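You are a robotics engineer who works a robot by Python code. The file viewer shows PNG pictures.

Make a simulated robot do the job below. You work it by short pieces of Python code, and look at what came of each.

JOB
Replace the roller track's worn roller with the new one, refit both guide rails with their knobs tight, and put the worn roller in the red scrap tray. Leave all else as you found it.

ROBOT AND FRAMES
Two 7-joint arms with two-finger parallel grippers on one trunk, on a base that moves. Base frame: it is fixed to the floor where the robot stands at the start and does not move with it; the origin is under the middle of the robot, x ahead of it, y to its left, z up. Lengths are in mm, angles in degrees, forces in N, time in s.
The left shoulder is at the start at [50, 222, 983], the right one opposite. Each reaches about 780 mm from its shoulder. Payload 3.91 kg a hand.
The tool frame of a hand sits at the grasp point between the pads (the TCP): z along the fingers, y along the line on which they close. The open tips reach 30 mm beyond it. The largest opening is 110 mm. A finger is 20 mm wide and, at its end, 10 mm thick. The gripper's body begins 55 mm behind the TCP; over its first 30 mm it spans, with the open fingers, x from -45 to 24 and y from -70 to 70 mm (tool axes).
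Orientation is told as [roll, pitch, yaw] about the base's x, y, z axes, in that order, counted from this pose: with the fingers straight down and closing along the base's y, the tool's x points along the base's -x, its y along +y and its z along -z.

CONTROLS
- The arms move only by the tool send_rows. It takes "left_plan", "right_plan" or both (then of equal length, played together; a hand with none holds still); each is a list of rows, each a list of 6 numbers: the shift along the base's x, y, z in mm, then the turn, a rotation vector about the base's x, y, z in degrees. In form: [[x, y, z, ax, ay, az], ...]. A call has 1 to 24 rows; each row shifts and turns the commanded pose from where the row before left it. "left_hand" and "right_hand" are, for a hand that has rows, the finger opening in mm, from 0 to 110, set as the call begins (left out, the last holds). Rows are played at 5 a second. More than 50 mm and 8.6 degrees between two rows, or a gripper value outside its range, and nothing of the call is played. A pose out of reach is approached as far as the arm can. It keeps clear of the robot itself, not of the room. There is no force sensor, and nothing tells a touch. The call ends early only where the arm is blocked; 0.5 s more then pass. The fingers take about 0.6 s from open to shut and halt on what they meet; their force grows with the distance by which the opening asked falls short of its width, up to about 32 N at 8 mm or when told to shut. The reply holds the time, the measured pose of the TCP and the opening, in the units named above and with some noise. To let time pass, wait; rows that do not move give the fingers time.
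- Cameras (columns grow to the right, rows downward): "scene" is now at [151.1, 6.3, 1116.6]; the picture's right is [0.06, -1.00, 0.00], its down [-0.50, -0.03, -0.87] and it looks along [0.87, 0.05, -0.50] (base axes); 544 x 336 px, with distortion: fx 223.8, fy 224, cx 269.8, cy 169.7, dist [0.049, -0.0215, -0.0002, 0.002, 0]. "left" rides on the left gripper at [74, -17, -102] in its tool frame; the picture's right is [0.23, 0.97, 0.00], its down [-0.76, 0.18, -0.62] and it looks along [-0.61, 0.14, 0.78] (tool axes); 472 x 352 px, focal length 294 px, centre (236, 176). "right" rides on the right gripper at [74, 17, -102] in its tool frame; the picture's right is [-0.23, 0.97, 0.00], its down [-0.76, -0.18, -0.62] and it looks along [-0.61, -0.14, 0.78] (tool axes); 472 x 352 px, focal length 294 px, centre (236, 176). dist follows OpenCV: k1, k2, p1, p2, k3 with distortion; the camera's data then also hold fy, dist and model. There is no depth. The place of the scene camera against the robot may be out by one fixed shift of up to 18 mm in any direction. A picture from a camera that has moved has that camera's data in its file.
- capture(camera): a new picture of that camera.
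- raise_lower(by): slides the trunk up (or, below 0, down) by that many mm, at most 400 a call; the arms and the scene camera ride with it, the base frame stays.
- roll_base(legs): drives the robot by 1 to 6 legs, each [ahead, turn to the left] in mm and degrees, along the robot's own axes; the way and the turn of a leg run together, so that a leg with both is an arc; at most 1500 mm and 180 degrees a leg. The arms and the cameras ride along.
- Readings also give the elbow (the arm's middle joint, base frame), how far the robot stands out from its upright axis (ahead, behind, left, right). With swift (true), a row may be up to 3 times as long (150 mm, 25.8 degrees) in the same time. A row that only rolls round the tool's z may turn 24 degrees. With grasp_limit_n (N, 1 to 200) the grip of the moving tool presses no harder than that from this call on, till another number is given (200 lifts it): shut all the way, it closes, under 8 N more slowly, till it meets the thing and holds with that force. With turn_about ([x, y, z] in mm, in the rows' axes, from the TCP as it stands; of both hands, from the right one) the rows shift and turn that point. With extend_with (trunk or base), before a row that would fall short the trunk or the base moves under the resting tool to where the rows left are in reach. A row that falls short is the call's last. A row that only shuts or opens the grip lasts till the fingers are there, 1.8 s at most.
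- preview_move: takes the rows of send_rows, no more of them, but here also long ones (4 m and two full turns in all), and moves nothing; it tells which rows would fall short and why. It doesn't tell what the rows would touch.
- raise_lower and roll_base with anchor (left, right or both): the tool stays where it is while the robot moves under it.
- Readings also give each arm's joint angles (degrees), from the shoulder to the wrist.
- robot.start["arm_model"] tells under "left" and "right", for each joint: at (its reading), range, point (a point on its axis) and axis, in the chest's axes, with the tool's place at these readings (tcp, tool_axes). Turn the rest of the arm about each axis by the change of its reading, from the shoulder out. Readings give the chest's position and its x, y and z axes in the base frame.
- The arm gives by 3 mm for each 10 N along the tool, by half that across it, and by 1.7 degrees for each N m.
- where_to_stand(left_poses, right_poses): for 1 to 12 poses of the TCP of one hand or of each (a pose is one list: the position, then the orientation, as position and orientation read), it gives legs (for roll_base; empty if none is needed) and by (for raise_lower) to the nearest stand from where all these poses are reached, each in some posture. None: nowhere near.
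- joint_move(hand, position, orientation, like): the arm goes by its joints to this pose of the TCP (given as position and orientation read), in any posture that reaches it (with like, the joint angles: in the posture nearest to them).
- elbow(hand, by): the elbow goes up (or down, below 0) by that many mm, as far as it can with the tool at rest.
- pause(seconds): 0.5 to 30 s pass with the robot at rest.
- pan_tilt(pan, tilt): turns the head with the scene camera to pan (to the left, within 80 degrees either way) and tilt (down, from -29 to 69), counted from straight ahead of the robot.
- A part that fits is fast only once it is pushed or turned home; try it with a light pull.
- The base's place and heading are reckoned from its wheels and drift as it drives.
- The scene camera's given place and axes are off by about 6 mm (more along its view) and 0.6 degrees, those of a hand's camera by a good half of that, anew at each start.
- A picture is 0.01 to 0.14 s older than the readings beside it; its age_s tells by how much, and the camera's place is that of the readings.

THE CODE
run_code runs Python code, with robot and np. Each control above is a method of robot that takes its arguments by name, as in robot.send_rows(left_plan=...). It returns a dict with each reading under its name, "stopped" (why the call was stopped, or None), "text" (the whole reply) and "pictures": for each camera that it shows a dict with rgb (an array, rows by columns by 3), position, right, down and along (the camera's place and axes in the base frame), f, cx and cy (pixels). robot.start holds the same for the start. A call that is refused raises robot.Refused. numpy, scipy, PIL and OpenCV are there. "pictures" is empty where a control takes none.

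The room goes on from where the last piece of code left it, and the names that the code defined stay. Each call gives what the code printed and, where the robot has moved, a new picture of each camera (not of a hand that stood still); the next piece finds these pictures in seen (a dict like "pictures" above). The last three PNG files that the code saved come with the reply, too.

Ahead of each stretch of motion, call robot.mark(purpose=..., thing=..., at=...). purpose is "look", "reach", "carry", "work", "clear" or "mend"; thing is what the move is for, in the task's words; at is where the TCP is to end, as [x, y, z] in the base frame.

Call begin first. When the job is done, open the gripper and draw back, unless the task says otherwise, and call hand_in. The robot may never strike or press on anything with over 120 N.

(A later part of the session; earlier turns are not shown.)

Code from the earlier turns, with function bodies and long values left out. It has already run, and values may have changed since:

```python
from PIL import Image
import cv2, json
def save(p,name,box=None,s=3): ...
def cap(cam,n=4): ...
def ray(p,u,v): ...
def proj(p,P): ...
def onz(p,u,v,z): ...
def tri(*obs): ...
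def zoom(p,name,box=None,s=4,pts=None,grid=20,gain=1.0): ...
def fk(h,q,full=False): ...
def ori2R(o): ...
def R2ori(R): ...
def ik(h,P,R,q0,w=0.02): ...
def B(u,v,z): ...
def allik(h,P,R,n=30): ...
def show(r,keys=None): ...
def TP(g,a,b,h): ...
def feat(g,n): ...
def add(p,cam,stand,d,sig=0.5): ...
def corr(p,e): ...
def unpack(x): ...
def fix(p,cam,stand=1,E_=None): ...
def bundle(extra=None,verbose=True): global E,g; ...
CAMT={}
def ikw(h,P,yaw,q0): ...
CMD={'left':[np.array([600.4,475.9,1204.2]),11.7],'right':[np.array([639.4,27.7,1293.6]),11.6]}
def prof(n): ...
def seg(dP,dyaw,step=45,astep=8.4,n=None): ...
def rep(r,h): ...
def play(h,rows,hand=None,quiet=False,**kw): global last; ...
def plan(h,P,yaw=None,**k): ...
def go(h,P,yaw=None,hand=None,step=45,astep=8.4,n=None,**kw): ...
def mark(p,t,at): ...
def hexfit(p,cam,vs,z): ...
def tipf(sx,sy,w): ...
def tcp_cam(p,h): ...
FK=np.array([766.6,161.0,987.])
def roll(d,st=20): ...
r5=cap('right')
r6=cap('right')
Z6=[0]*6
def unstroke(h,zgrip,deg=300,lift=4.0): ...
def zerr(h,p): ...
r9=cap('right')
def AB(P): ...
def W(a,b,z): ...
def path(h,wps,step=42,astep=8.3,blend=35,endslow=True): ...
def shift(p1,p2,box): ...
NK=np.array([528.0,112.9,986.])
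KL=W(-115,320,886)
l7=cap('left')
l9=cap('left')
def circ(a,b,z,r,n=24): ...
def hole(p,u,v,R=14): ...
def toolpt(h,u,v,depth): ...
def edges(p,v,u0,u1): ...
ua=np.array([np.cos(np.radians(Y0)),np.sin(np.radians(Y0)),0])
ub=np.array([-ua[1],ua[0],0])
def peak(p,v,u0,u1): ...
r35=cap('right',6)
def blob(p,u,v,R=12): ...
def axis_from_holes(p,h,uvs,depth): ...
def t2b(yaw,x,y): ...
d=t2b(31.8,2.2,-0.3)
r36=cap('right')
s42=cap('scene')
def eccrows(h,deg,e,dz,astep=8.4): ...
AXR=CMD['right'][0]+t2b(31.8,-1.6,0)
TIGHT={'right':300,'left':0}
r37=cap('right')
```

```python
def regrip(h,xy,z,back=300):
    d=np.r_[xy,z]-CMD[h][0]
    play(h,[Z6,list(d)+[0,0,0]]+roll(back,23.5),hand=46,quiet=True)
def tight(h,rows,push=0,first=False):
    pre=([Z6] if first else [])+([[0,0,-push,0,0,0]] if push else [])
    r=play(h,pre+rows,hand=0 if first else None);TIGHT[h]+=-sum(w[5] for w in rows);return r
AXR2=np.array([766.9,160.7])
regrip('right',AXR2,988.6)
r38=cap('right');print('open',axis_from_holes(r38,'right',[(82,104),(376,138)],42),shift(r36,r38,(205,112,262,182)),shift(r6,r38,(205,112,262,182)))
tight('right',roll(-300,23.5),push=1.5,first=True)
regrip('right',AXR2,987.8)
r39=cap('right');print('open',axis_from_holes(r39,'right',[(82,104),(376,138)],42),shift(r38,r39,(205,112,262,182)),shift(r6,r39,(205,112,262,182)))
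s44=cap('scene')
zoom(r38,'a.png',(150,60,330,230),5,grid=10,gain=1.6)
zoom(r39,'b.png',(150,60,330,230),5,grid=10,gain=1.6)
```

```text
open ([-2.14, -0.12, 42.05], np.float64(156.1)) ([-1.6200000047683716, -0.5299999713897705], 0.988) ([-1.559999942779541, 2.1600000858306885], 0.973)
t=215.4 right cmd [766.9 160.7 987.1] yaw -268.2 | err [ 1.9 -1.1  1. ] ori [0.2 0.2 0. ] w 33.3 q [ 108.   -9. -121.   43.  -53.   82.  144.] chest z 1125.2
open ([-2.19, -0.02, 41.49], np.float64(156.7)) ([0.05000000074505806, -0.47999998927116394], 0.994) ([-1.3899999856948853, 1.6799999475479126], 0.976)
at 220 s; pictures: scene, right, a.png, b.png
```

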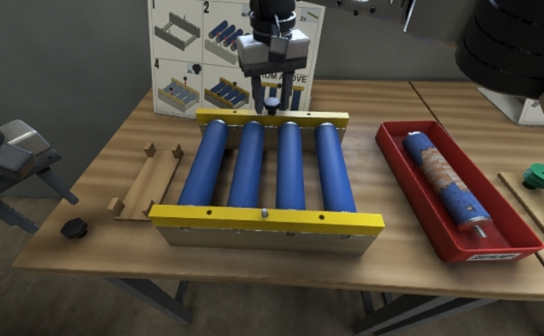

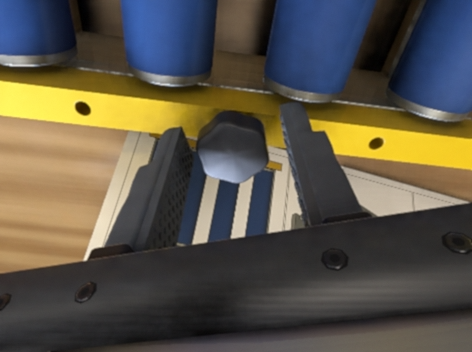

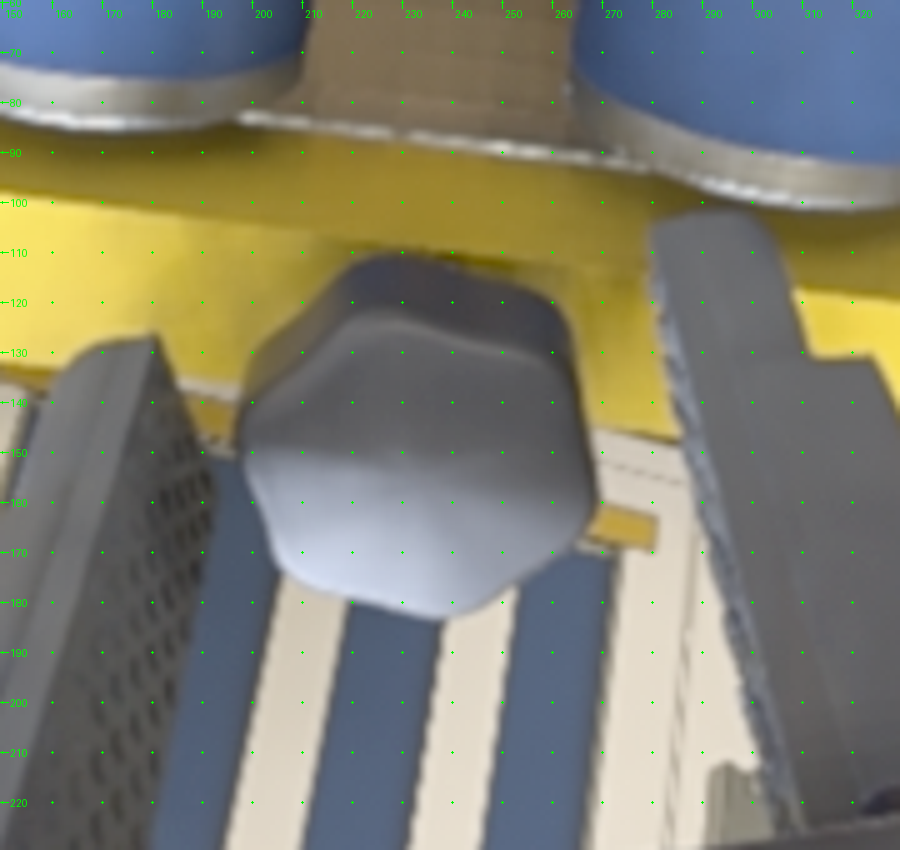

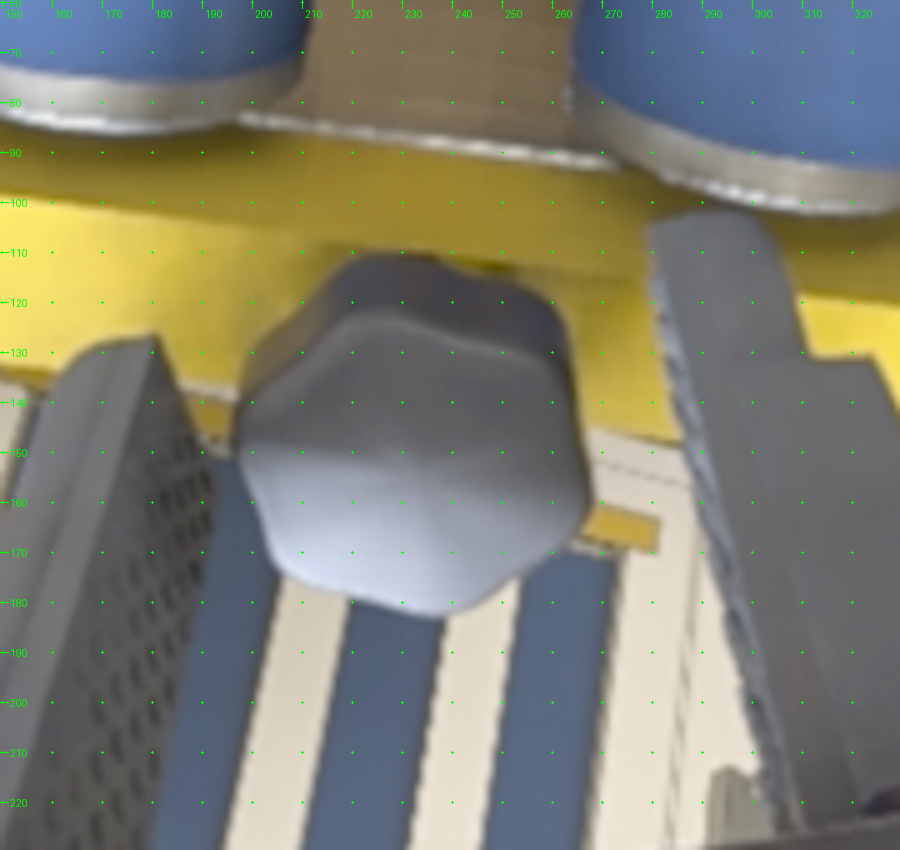

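```python
AXR2=np.array([767.9,160.9])
play('right',[list(np.r_[AXR2,987.8]-CMD['right'][0])+[0,0,0]],quiet=True)
tight('right',roll(-300,23.5),push=1.3,first=True)
r40=cap('right')
regrip('right',AXR2,987.0)
r41=cap('right');print('open',axis_from_holes(r41,'right',[(82,104),(376,138)],42),shift(r39,r41,(205,112,262,182)),shift(r6,r41,(205,112,262,182)))
tight('right',roll(-140,16),push=1.0,first=True)
r42=cap('right');s45=cap('scene');print(TIGHT)
zoom(r41,'a.png',(150,60,330,230),5,grid=10,gain=1.6)
zoom(r42,'b.png',(150,60,330,230),5,grid=10,gain=1.6)
```

```text
t=224.4 right cmd [767.9 160.9 986.5] yaw -268.2 | err [ 0.3 -0.5  0.7] ori [-0.1 -0.1  0. ] w 33.5 q [ 108.   -9. -121.   43.  -53.   82.  144.] chest z 1123.0
open ([-1.03, 0.32, 40.56], np.float64(157.8)) ([0.33000001311302185, -2.2899999618530273], 0.995) ([-0.9800000190734863, -0.5], 0.982)
t=232.2 right cmd [767.9 160.9 986. ] yaw -108.2 | err [0.  2.2 0.7] ori [-0.1  0.2  0. ] w 33.1 q [ 102.   -6. -106.   42.  -69.   88.  -13.] chest z 1123.5
{'right': np.float64(1040.0), 'left': 0}
at 232 s; pictures: scene, right, a.png, b.png
```

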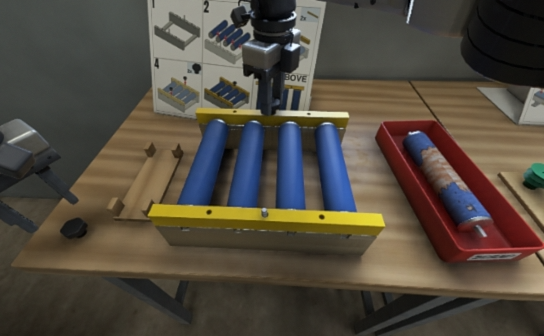

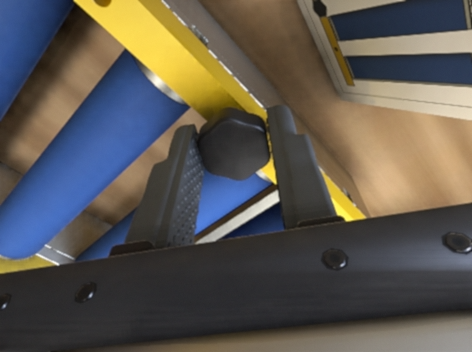

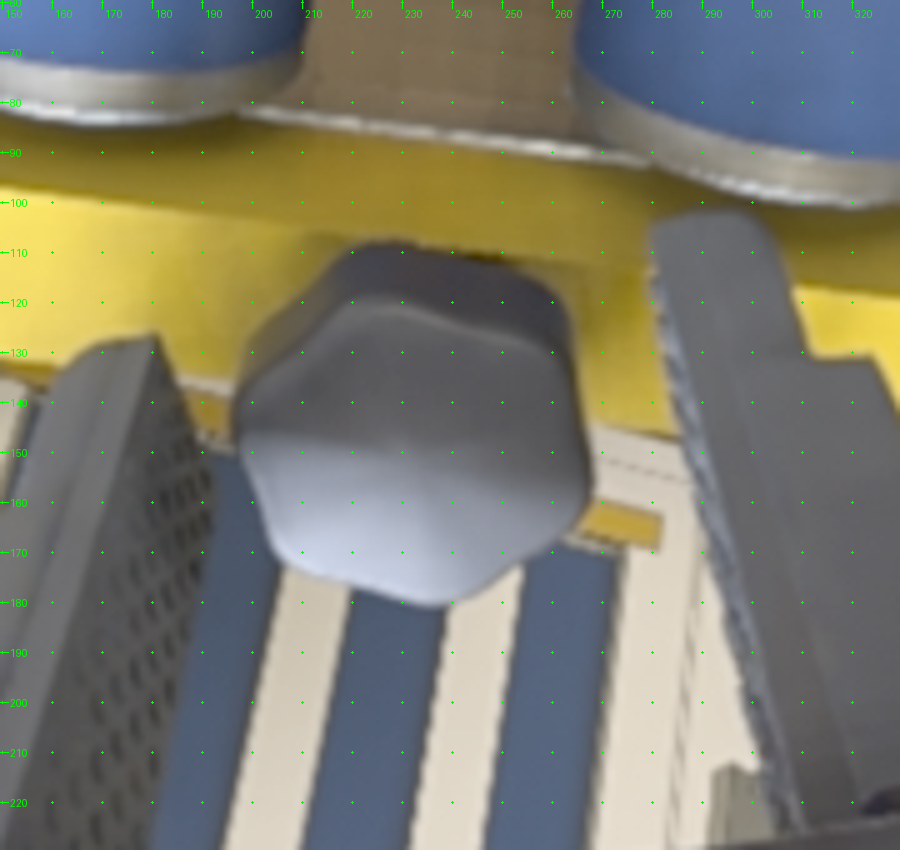

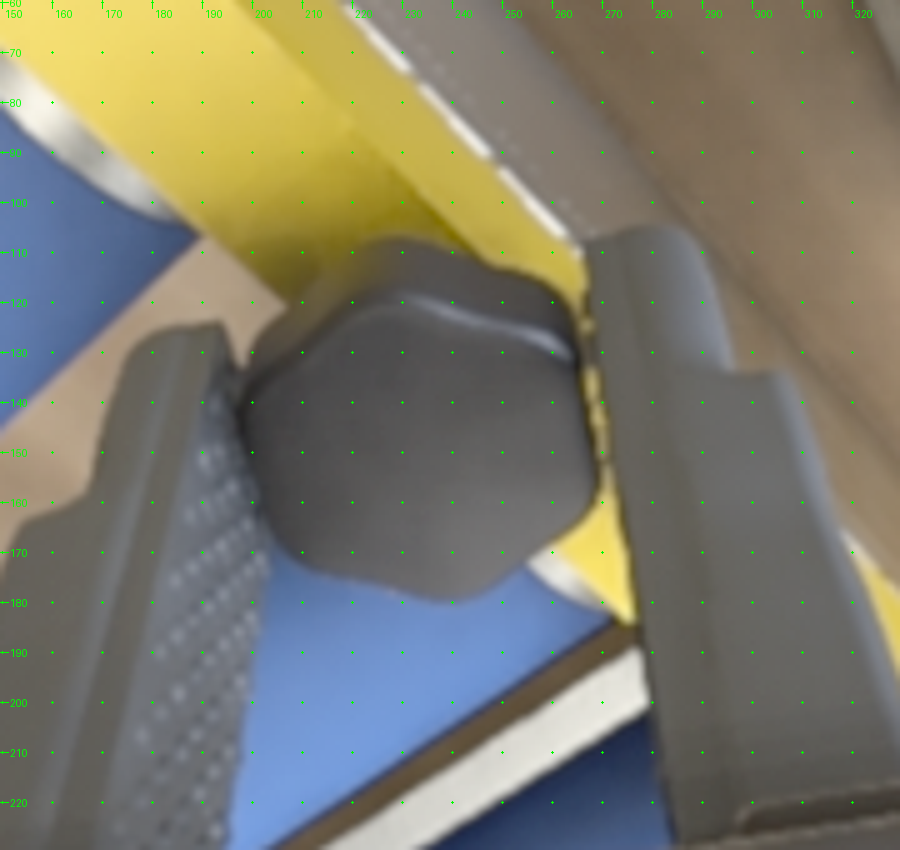

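```python
tight('right',roll(-60,8))
r43=cap('right');s46=cap('scene');print(TIGHT)
zoom(r43,'a.png',(150,60,330,230),5,grid=10,gain=1.6)
```

```text
t=234.8 right cmd [767.9 160.9 986. ] yaw -168.2 | err [0.3 1.7 0.5] ori [-0.3  0.4  0.4] w 33.1 q [ 104.   -7. -111.   44.  -64.   85.   46.] chest z 1125.1
{'right': np.float64(1100.0), 'left': 0}
at 235 s; pictures: scene, right, a.png
```

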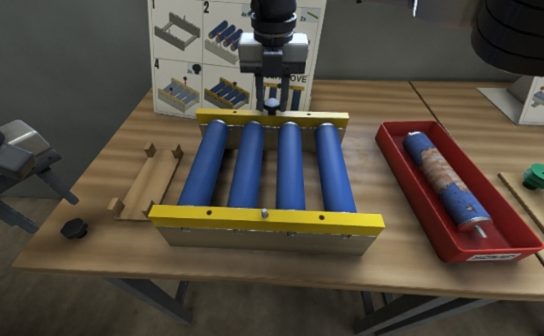

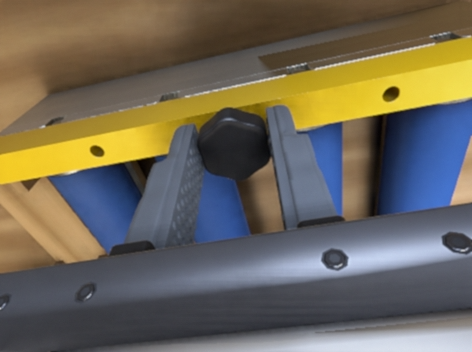

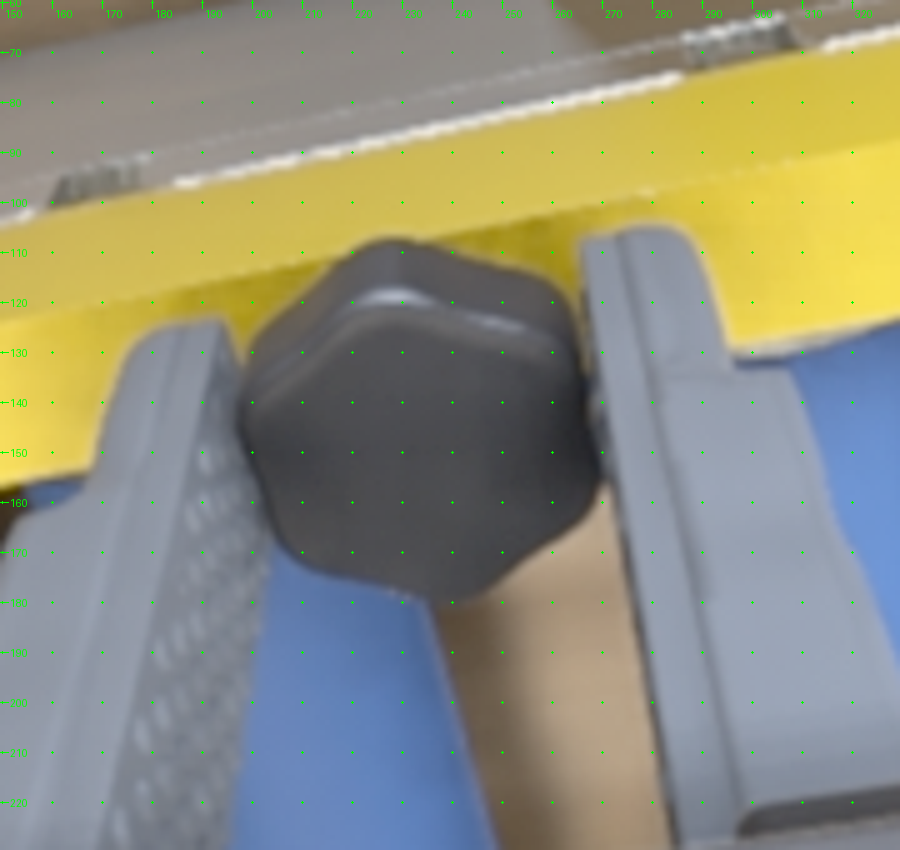

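```python
tight('right',roll(-40,8))
r44=cap('right');s47=cap('scene');print(TIGHT,R2ori(tcp_cam(r44,'right')[1]))
zoom(r44,'a.png',(150,60,330,230),5,grid=10,gain=1.6)
```

```text
t=236.4 right cmd [767.9 160.9 986. ] yaw -208.2 | err [-2.1  1.1  0. ] ori [-0.4  0.   1.2] w 33.2 q [ 106.   -7. -114.   44.  -61.   84.   85.] chest z 1125.1
{'right': np.float64(1140.0), 'left': 0} [ -0.4  -0.2 153.1]
at 236 s; pictures: scene, right, a.png
```

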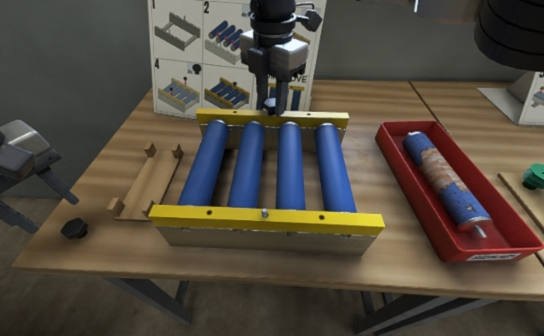

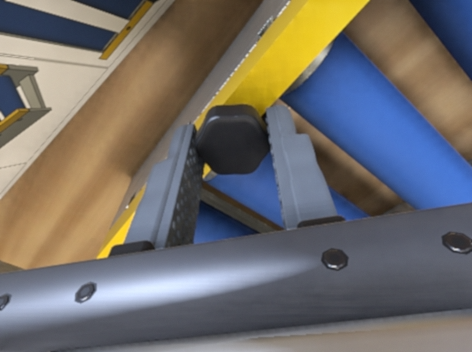

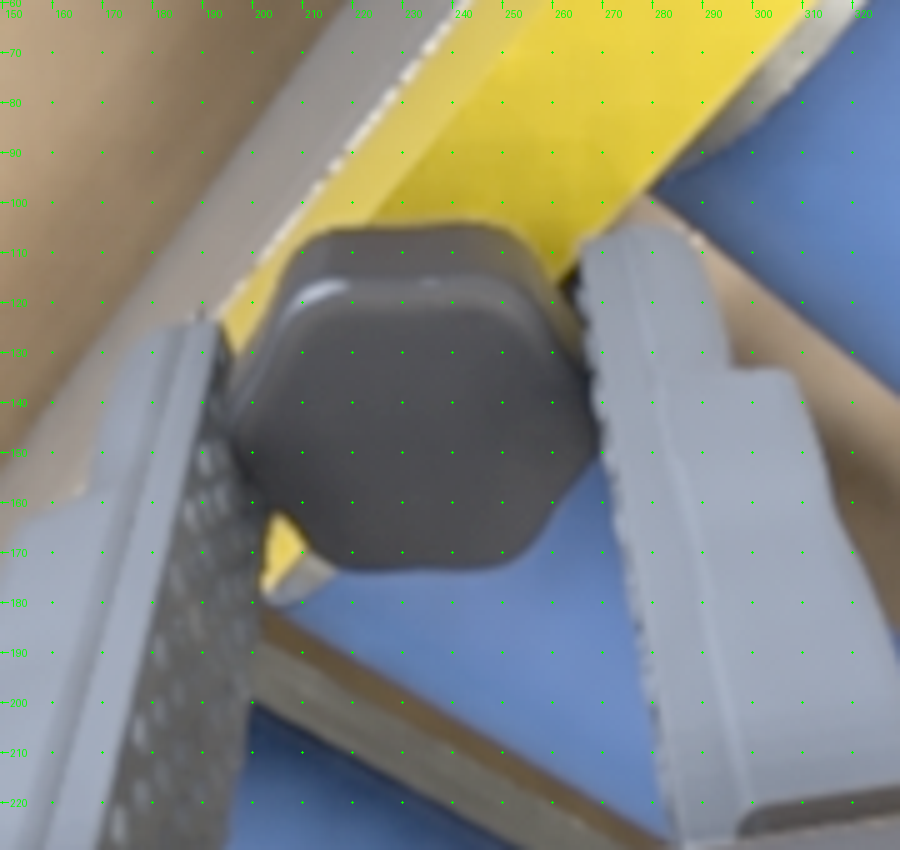

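```python
tight('right',roll(-15,6))
r45=cap('right');s48=cap('scene')
def rect(p,h,C,z,name,half=30,s=12):
    q=fix(p,h);n=2*half*s;t=(np.arange(n)-n/2)/s
    Bq,Aq=np.meshgrid(-t,-t);P=np.array(C[:2].tolist()+[z])+Aq[...,None]*ua+Bq[...,None]*ub
    uv=proj(q,P.reshape(-1,3)).reshape(n,n,2).astype(np.float32)
    a=cv2.remap(p['rgb'],uv[...,0],uv[...,1],cv2.INTER_CUBIC);a=(255*(a/255.)**(1/1.6)).astype(np.uint8);return a
fK=feat(g,'fK')
Image.fromarray(np.hstack([rect(p,'right',fK,971,'',s=8) for p in (r43,r44,r45)])).save('a.png')
```

```text
t=237.5 right cmd [767.9 160.9 986. ] yaw -223.2 | err [-1.3  0.5  0.1] ori [-0.2  0.   1.1] w 33.0 q [ 106.   -8. -115.   43.  -60.   84.   99.] chest z 1125.1
at 237 s; pictures: scene, right, a.png
```

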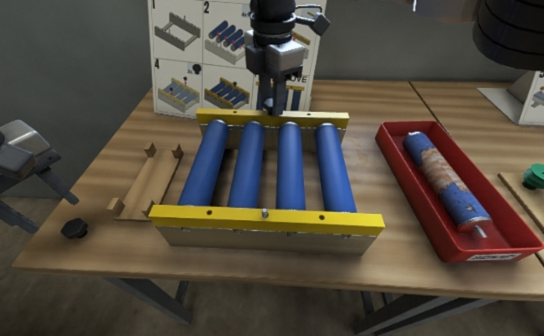

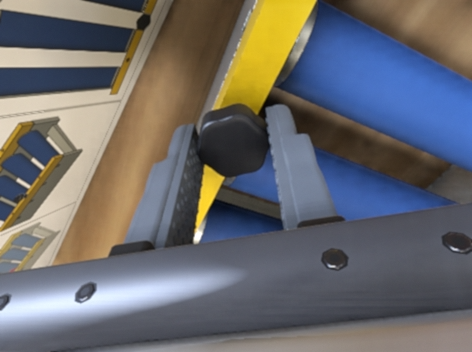

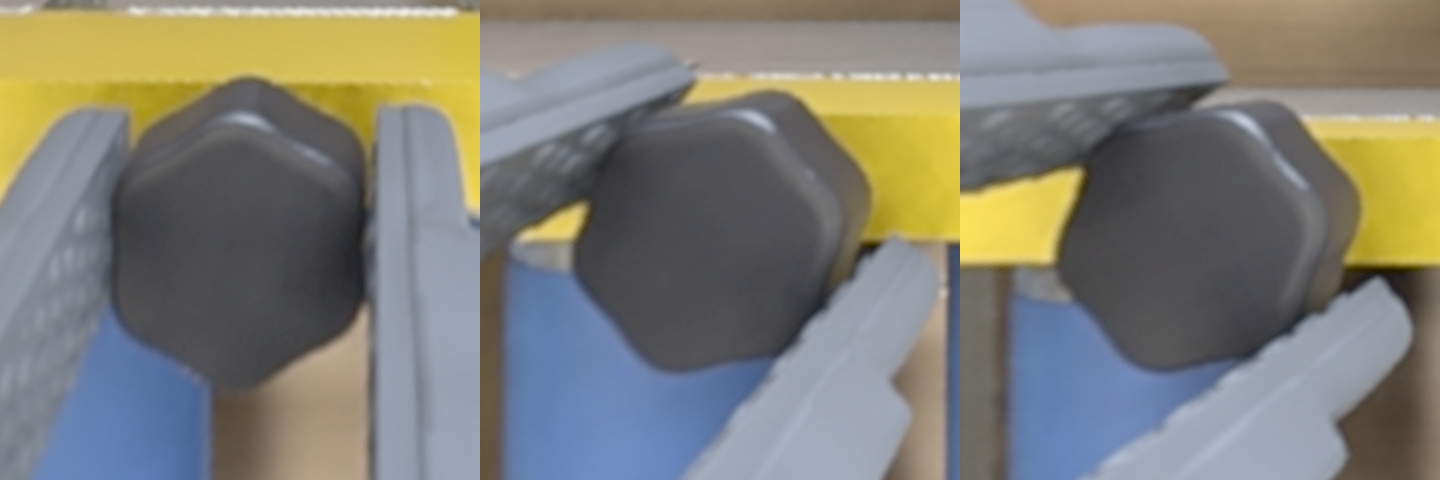

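```python
mark('clear','far guide rail knob',W(20,-260,1090))
play('right',[Z6],hand=55,quiet=True)
r=play('right',path('right',[(np.r_[AXR2,1070],-223.2),(W(20,-260,1090),-180)],blend=40))
s49=cap('scene',6);l31=cap('left')
zoom(s49,'a.png',(180,85,370,150),8,grid=0,gain=1.3)
zoom(l31,'b.png',(170,30,310,160),7,grid=10,gain=1.8)
print(proj(corr(CAMT['left'],E['left']),[[0,0,945.5-887.5+14.3]]),proj(corr(CAMT['left'],E['left']),[[0,0,14.3]]))
zoom(l9,'c.png',(170,80,310,210),7,grid=10,gain=1.8)
```

```text
t=241.4 right cmd [ 720.2 -113.2 1090. ] yaw -180.0 | err [ 1.   0.9 -0.6] ori [0.  0.2 0.3] w 54.9 q [ 128.   45. -113.   95.  -64.   93.   56.] chest z 1122.4
[[236.7  96.1]] [[236.9 148.9]]
at 241 s; pictures: scene, right, a.png, b.png, c.png
```

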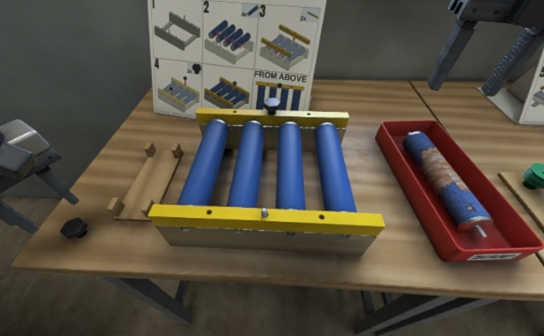

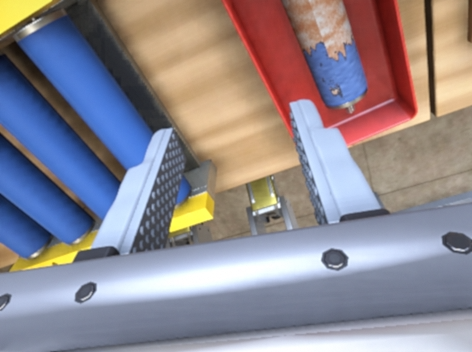

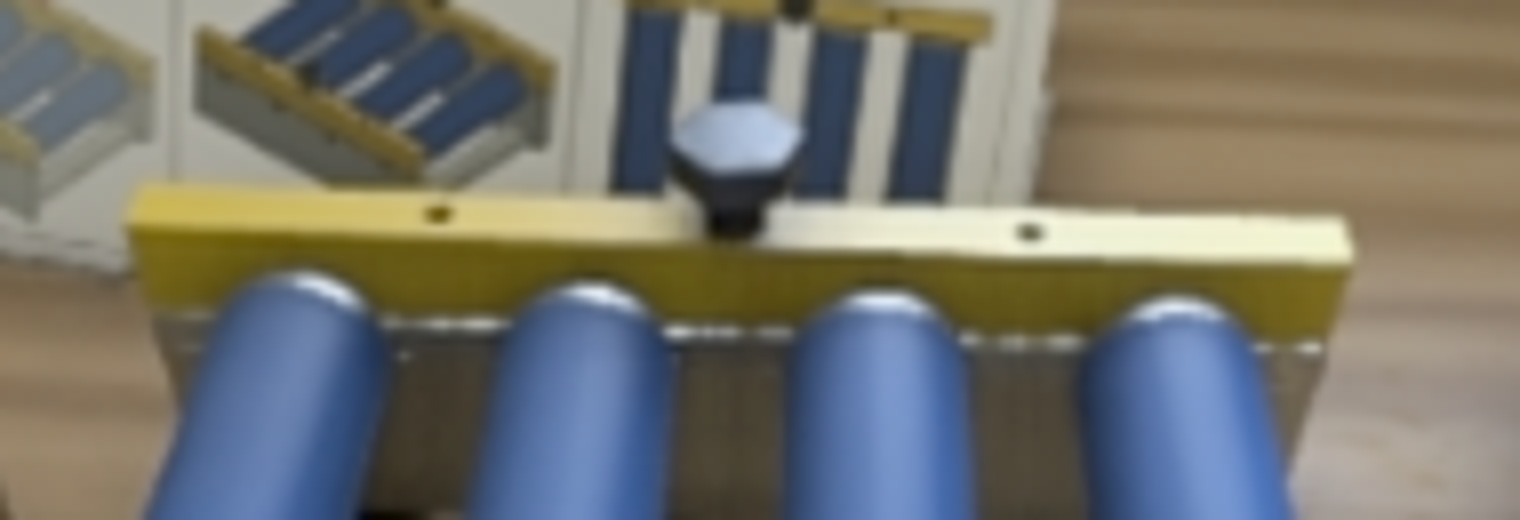

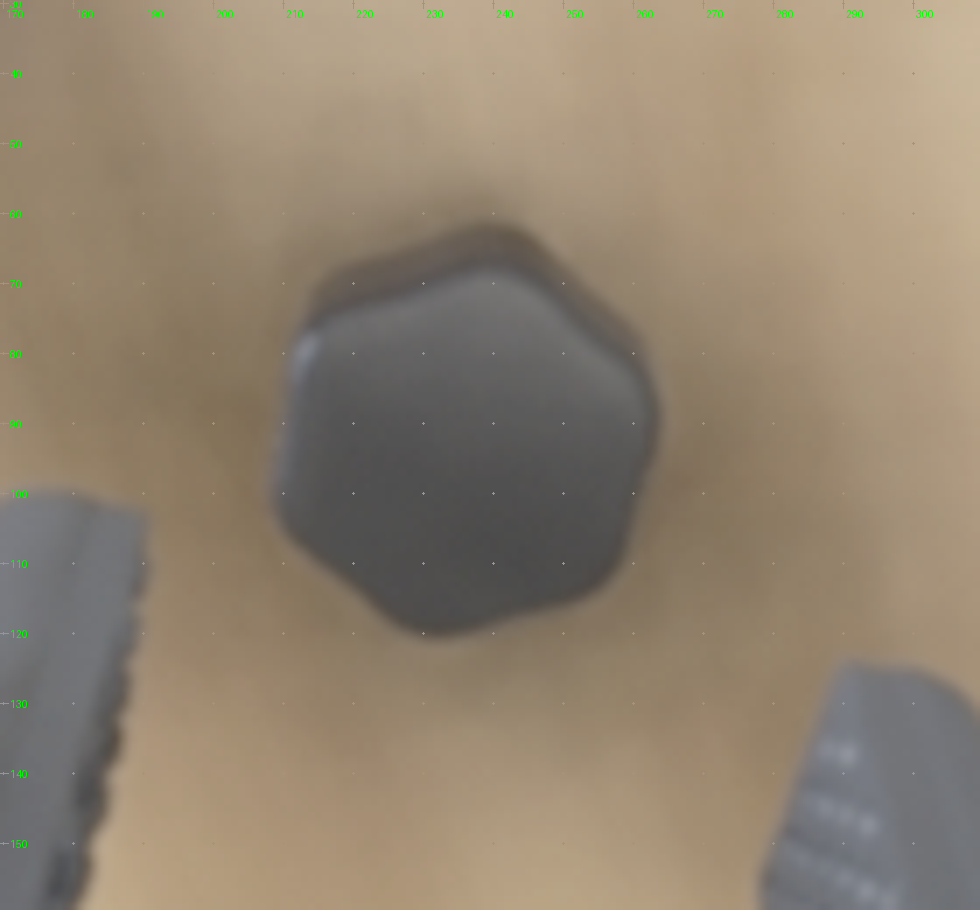

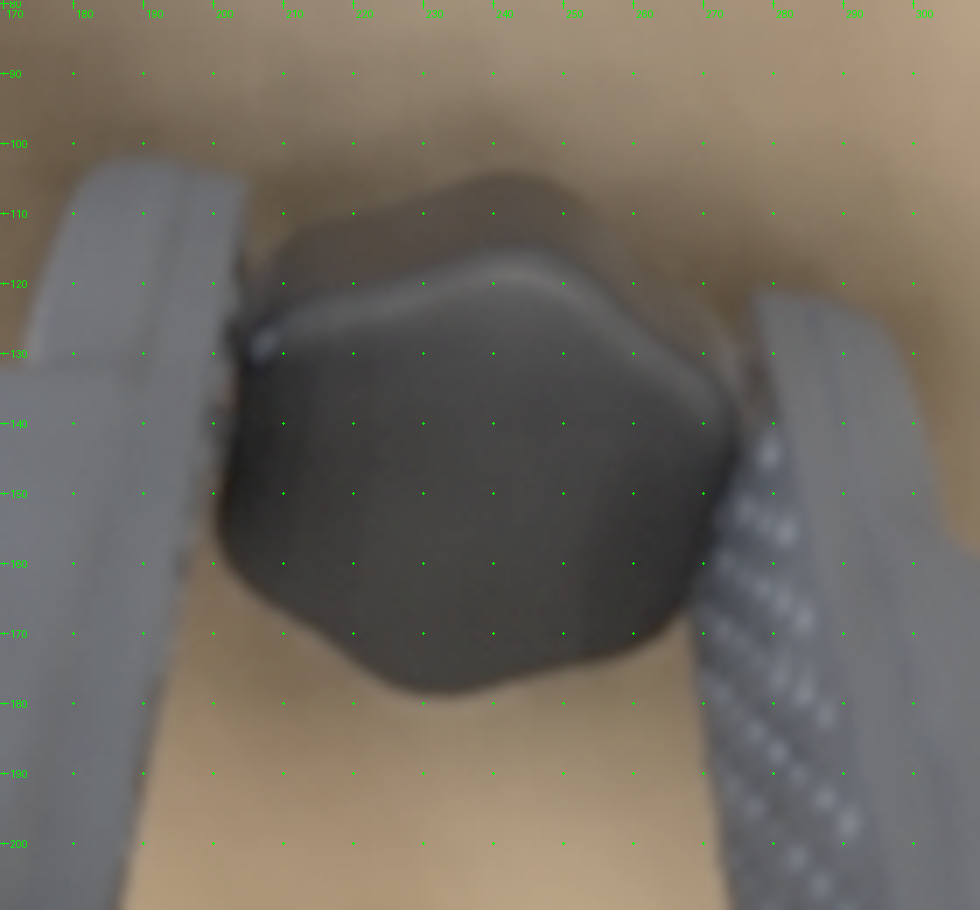

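```python
mark('reach','near guide rail knob',np.r_[KL[:2],887.3])
r=go('left',np.r_[KL[:2],887.3]+t2b(71.7,0,-0.6),step=18)
l32=cap('left');print(shift(l9,l32,(208,108,268,182)))
zoom(l32,'a.png',(170,80,310,210),7,grid=10,gain=1.8)
```

```text
t=242.9 left cmd [471.3 427.4 887.3] yaw 71.7 | err [-1.3 -0.1  0.7] ori [ 0.   0.1 -0.1] w 45.8 q [ 103.   88. -113.  128.   84.  -81.  100.] chest z 1122.4
([-0.800000011920929, -0.36000001430511475], 0.97)
at 243 s; pictures: scene, left, a.png
```

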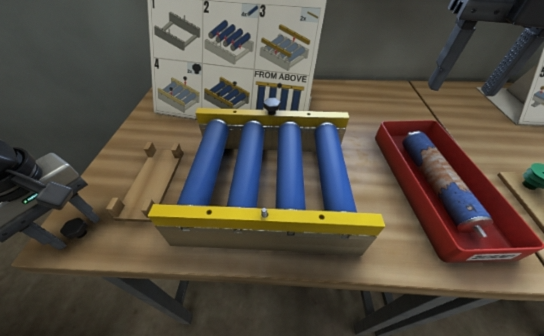

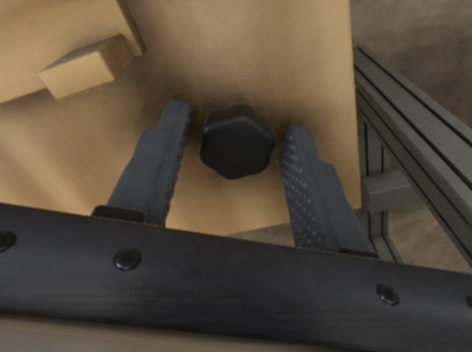

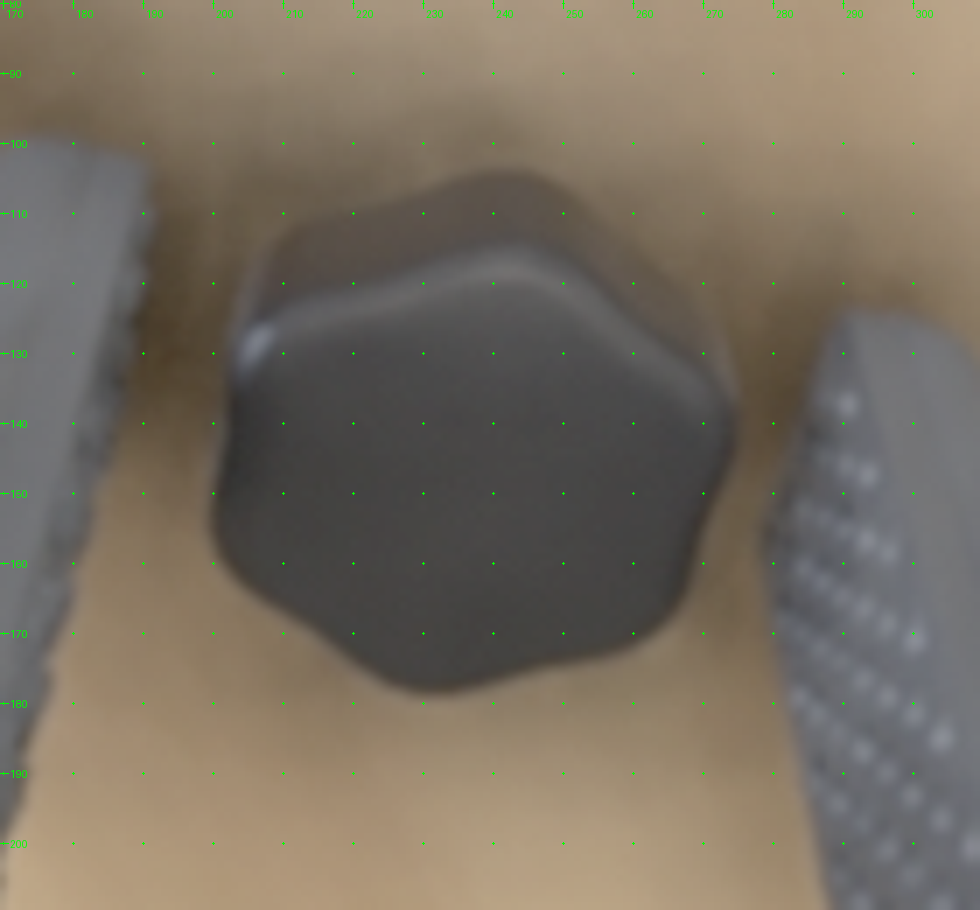

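```python
r=play('left',[Z6],hand=0);l33=cap('left');print(shift(l9,l33,(208,108,268,182)))
if 31<r['left_width']<35:
    mark('carry','near guide rail knob',np.r_[NK[:2],989])
    NK2=np.array([529.0,113.1]);P0=CMD['left'][0].copy()
    r=play('left',path('left',[(np.r_[P0[:2],1015],71.7),(np.r_[NK2,1040],71.7),(np.r_[NK2,1025],71.7)],blend=30))
l34=cap('left',6);print(tcp_cam(l34,'left')[0],tcp_cam(l7,'left')[0],shift(l7,l34,(208,108,268,182)),shift(l7,l34,(222,78,250,104)))
zoom(l34,'a.png',(190,60,290,190),8,grid=10,gain=1.4)
zoom(l7,'b.png',(190,60,290,190),8,grid=10,gain=1.4)
```

```text
t=243.5 left cmd [471.3 427.4 887.3] yaw 71.7 | err [-1.4  0.   0.7] ori [ 0.   0.1 -0.1] w 33.2 q [ 103.   88. -113.  128.   84.  -81.  100.] chest z 1122.4
([-0.009999999776482582, -0.10999999940395355], 0.993)
t=246.7 left cmd [ 529.   113.1 1025. ] yaw 71.7 | err [-1.   1.3 -0.4] ori [ 0.   0.2 -0.1] w 33.2 q [116.  22. -97. 119. 113. -82. 154.] chest z 1122.8
[ 526.5  113.1 1025.4] [ 528.9  112.8 1026.3] ([-0.4300000071525574, 0.10999999940395355], 0.991) ([-0.9900000095367432, -0.3499999940395355], 0.906)
at 247 s; pictures: scene, left, a.png, b.png
```

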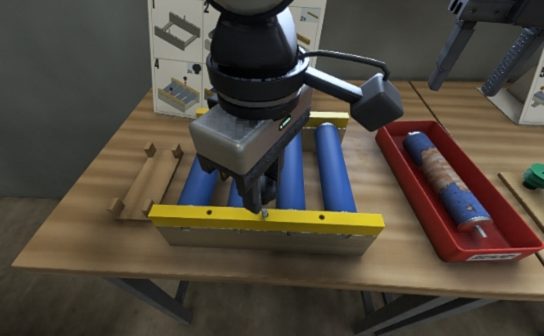

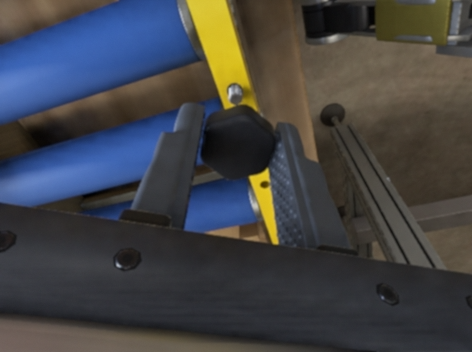

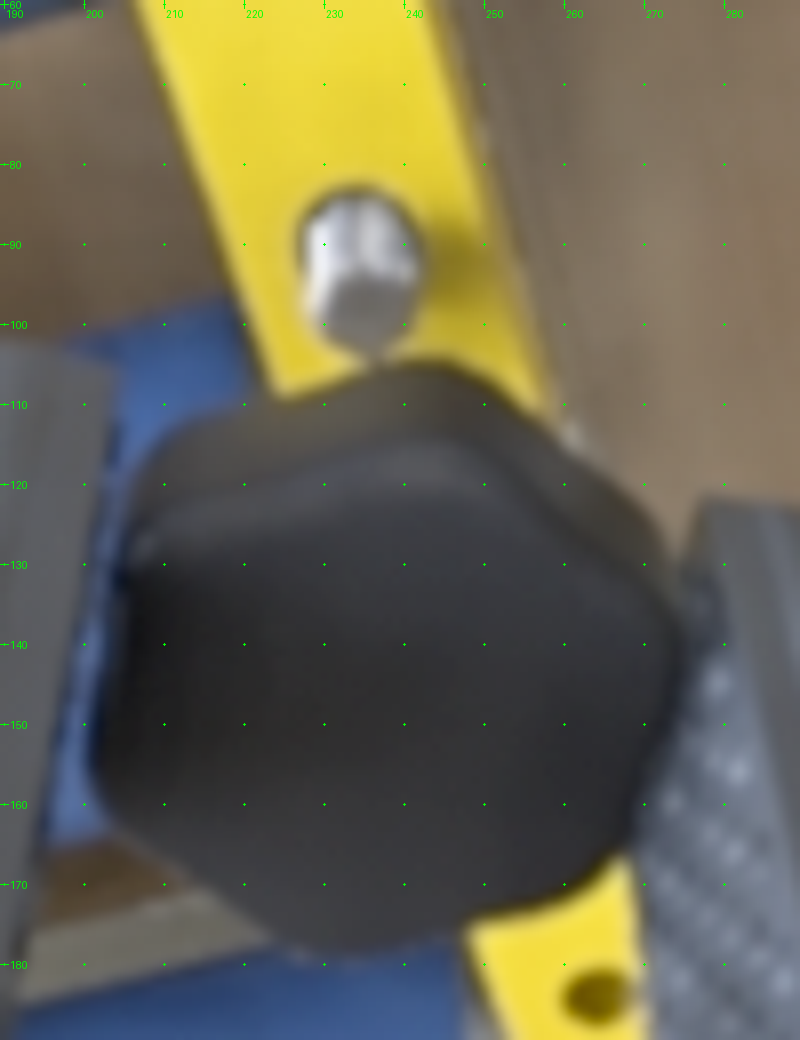

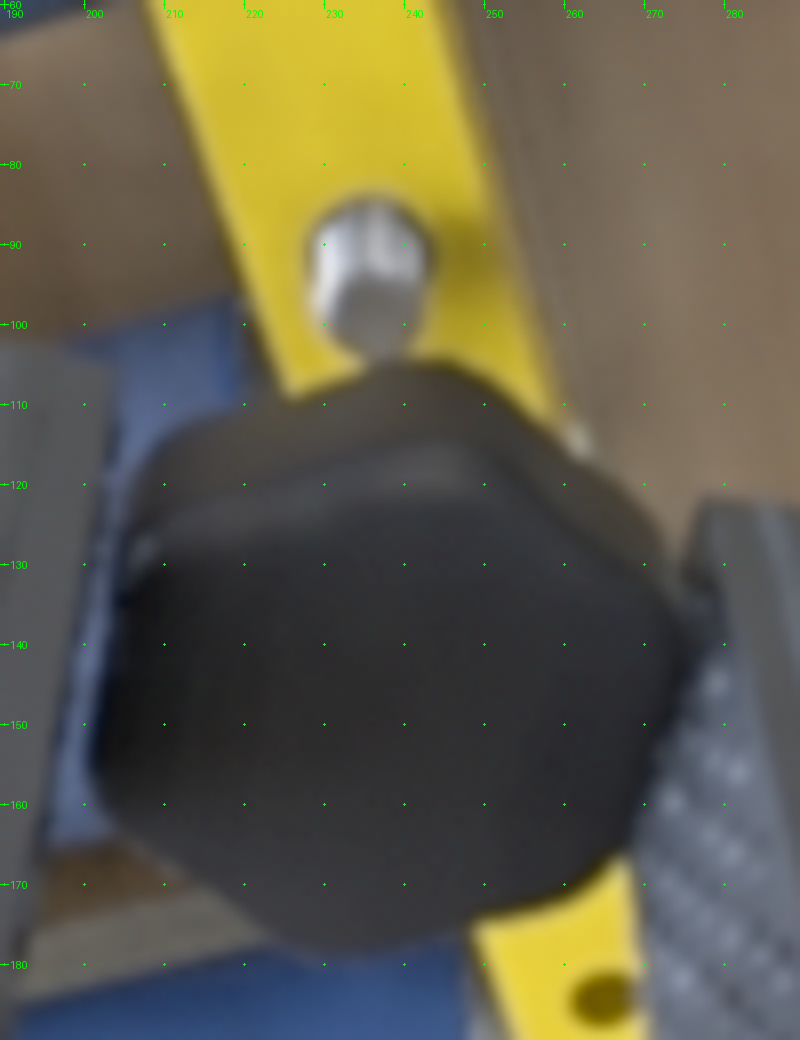

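```python
print(toolpt('left',235.3,98.3,1025.2-959.2).round(2).tolist(),toolpt('left',237.2,147.5,14.3).round(2).tolist())
d=t2b(71.7,0.4,-0.8)
r=play('left',[list(d+[0,0,-5])+[0,0,0]]+[[0,0,-x,0,0,0] for x in (9,8,5,3,3,3,2.7)])
l35=cap('left');s50=cap('scene');print(zerr('left',l35),tcp_cam(l35,'left')[0],shift(l34,l35,(208,108,268,182)))
zoom(l35,'a.png',(150,60,330,230),5,grid=10,gain=1.6)
```

```text
[1.13, -1.23, 66.0] [0.74, -0.13, 14.3]
t=248.6 left cmd [529.6 112.5 986.3] yaw 71.7 | err [-1.9  1.   2.5] ori [-0.4 -0.1  0.1] w 33.2 q [ 113.   22. -100.  121.  108.  -78.  156.] chest z 1125.3
2.795887698307638 [529.1 112.6 989.4] ([-0.1899999976158142, -0.33000001311302185], 0.911)
at 249 s; pictures: scene, left, a.png
```

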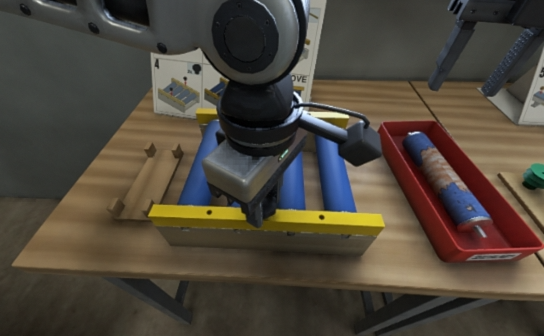

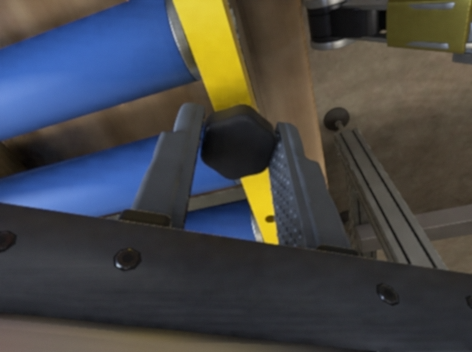

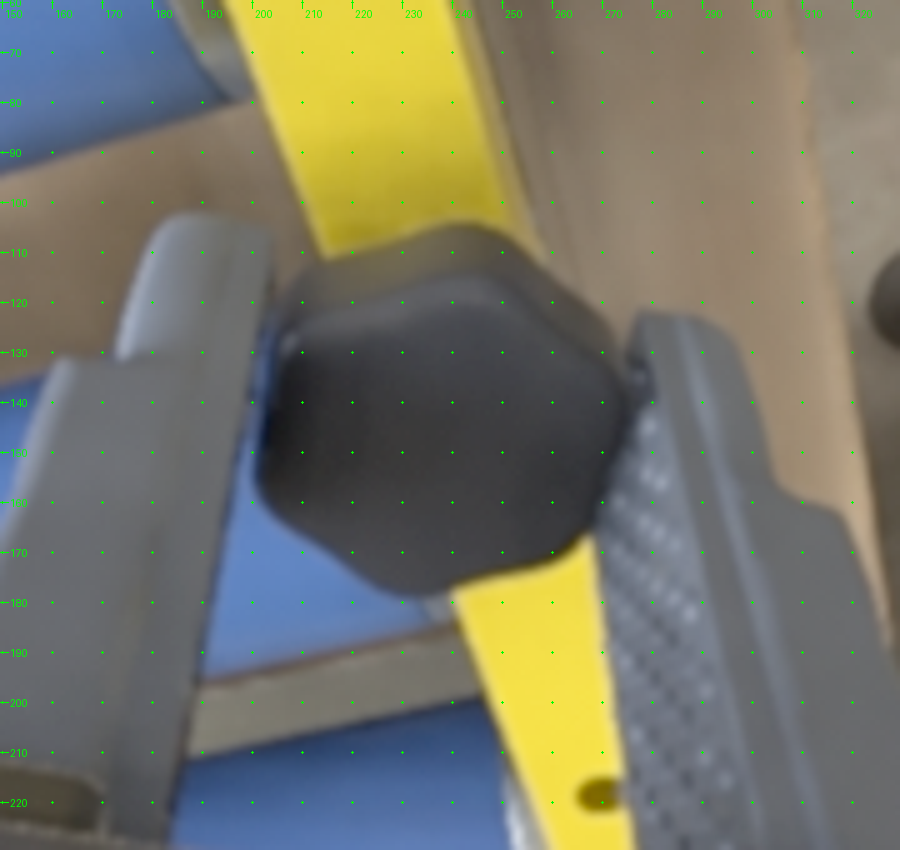

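```python
mark('work','near guide rail knob',np.r_[NK[:2],986])
AXL=np.array([529.2,112.6])
rows=[[0,0,0,0,0,-x] for x in [3,6,9,14,20]]+[[0,0,0,0,0,-23]]*10+[[0,0,0,0,0,-12],[0,0,0,0,0,-6]]
tight('left',rows);l36=cap('left')
regrip('left',AXL,987.6);l37=cap('left')
print('knob',shift(l35,l37,(208,108,268,182)),'hole',blob(l35,270,218,7),blob(l37,270,218,7))
tight('left',roll(-300,23.5),push=1.5,first=True)
regrip('left',AXL,986.8);l38=cap('left')
print('knob',shift(l37,l38,(208,108,268,182)),'hole',blob(l38,270,219,7))
zoom(l37,'a.png',(150,60,330,230),5,grid=10,gain=1.6)
zoom(l38,'b.png',(150,60,330,230),5,grid=10,gain=1.6)
```

```text
t=252.4 left cmd [529.6 112.5 986.3] yaw -228.3 | err [-1.8  1.6  2.6] ori [-0.2  0.   0.2] w 33.2 q [  95.   22.  -82.  121.   98.  -96. -140.] chest z 1120.9
knob ([-2.380000114440918, 0.009999999776482582], 0.991) hole (np.float64(271.5586865119408), np.float64(218.23270265724858)) (np.float64(268.26921989569735), np.float64(219.1856875612793))
t=260.9 left cmd [529.2 112.6 986.1] yaw -228.3 | err [-1.2  1.4 -0.1] ori [-0.1  0.   0.2] w 33.1 q [  93.   22.  -82.  121.   97.  -96. -140.] chest z 1123.8
knob ([-0.3199999928474426, -0.1899999976158142], 0.997) hole (np.float64(268.1595758272646), np.float64(220.17695157787148))
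at 265 s; pictures: scene, left, a.png, b.png
```

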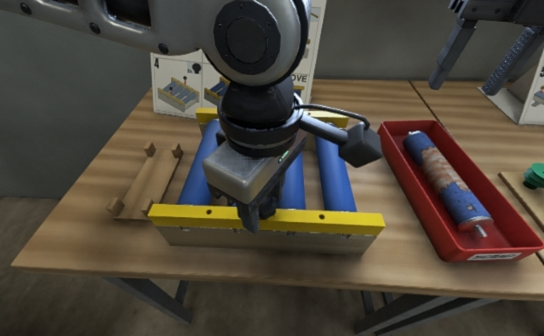

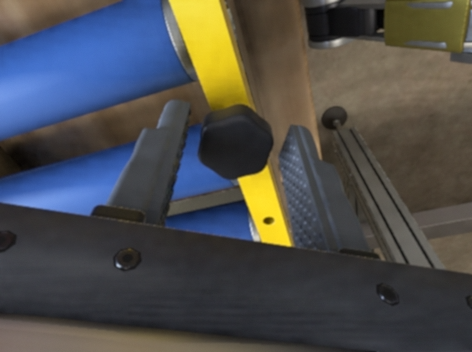

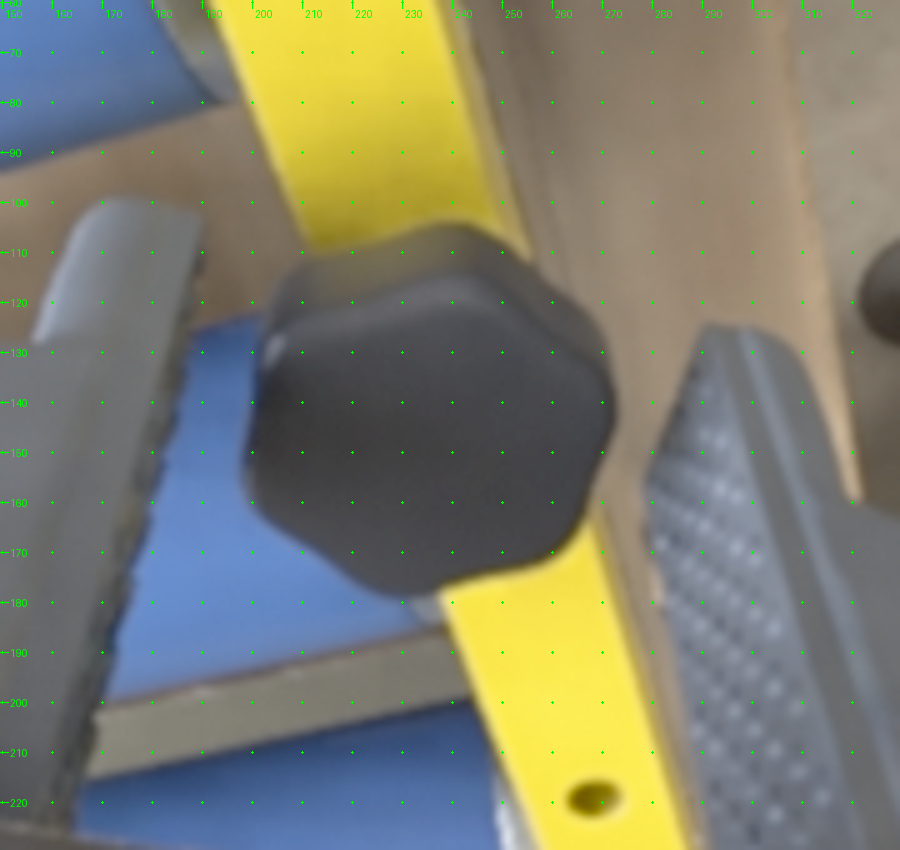

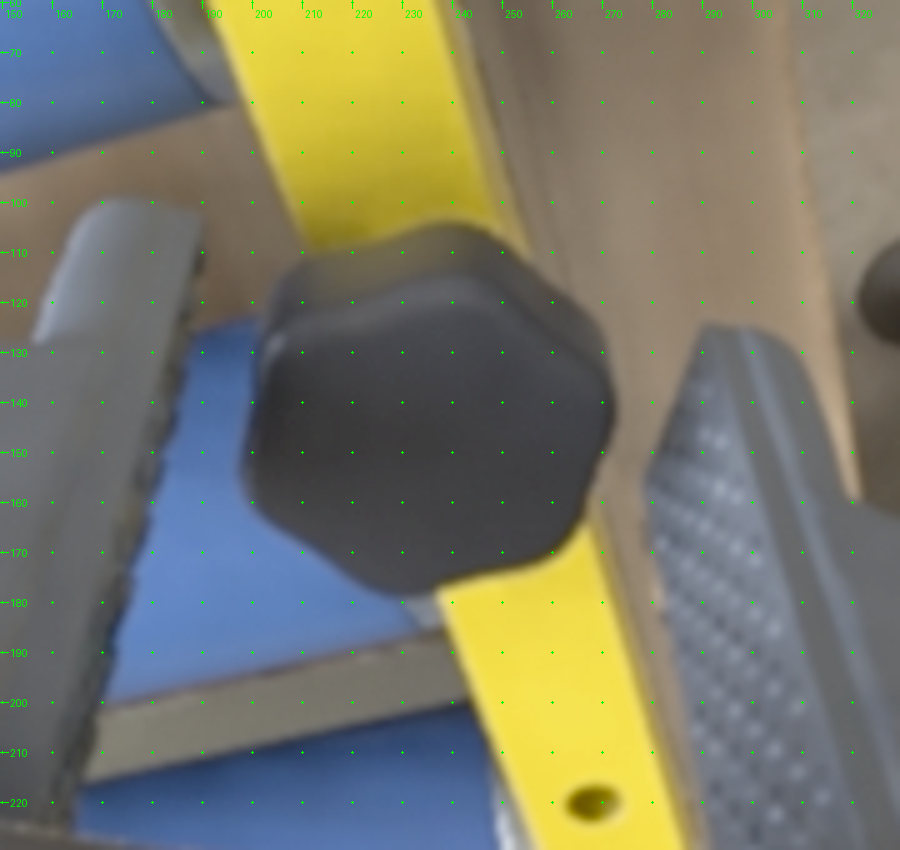

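```python
tight('left',roll(-300,23.5),push=1.3,first=True)
regrip('left',AXL,986.0);l39=cap('left')
print('knob',shift(l38,l39,(208,108,268,182)),'hole',blob(l39,269,221,7))
rows=[[0,0,0,0,0,-x] for x in [6,12,18,20,20,20,20,18,14,10,8,8,8,8,8,8,7,6,6,5,3,2]]
tight('left',rows,push=1.0,first=True)
l40=cap('left');s51=cap('scene');print(TIGHT,R2ori(tcp_cam(l40,'left')[1]))
nK=feat(g,'nK')
zoom(l40,'a.png',(150,60,330,230),5,grid=10,gain=1.6)
```

```text
t=269.3 left cmd [529.2 112.6 985.5] yaw -228.3 | err [-0.1  0.8  0.4] ori [-0.1  0.1  0.3] w 33.0 q [  94.   22.  -83.  121.   98.  -96. -140.] chest z 1119.3
knob ([1.190000057220459, -1.6399999856948853], 0.995) hole (np.float64(269.1787869756352), np.float64(220.2860690956958))
t=279.0 left cmd [529.2 112.6 985. ] yaw -163.3 | err [-0.2 -0.6  0.9] ori [0.1 0.  1.3] w 33.1 q [ 97.  22. -85. 121.  99. -93. -74.] chest z 1122.0
{'right': np.float64(1155.0), 'left': np.float64(1135.0)} [   0.1   -0.1 -161.9]
at 279 s; pictures: scene, left, a.png
```

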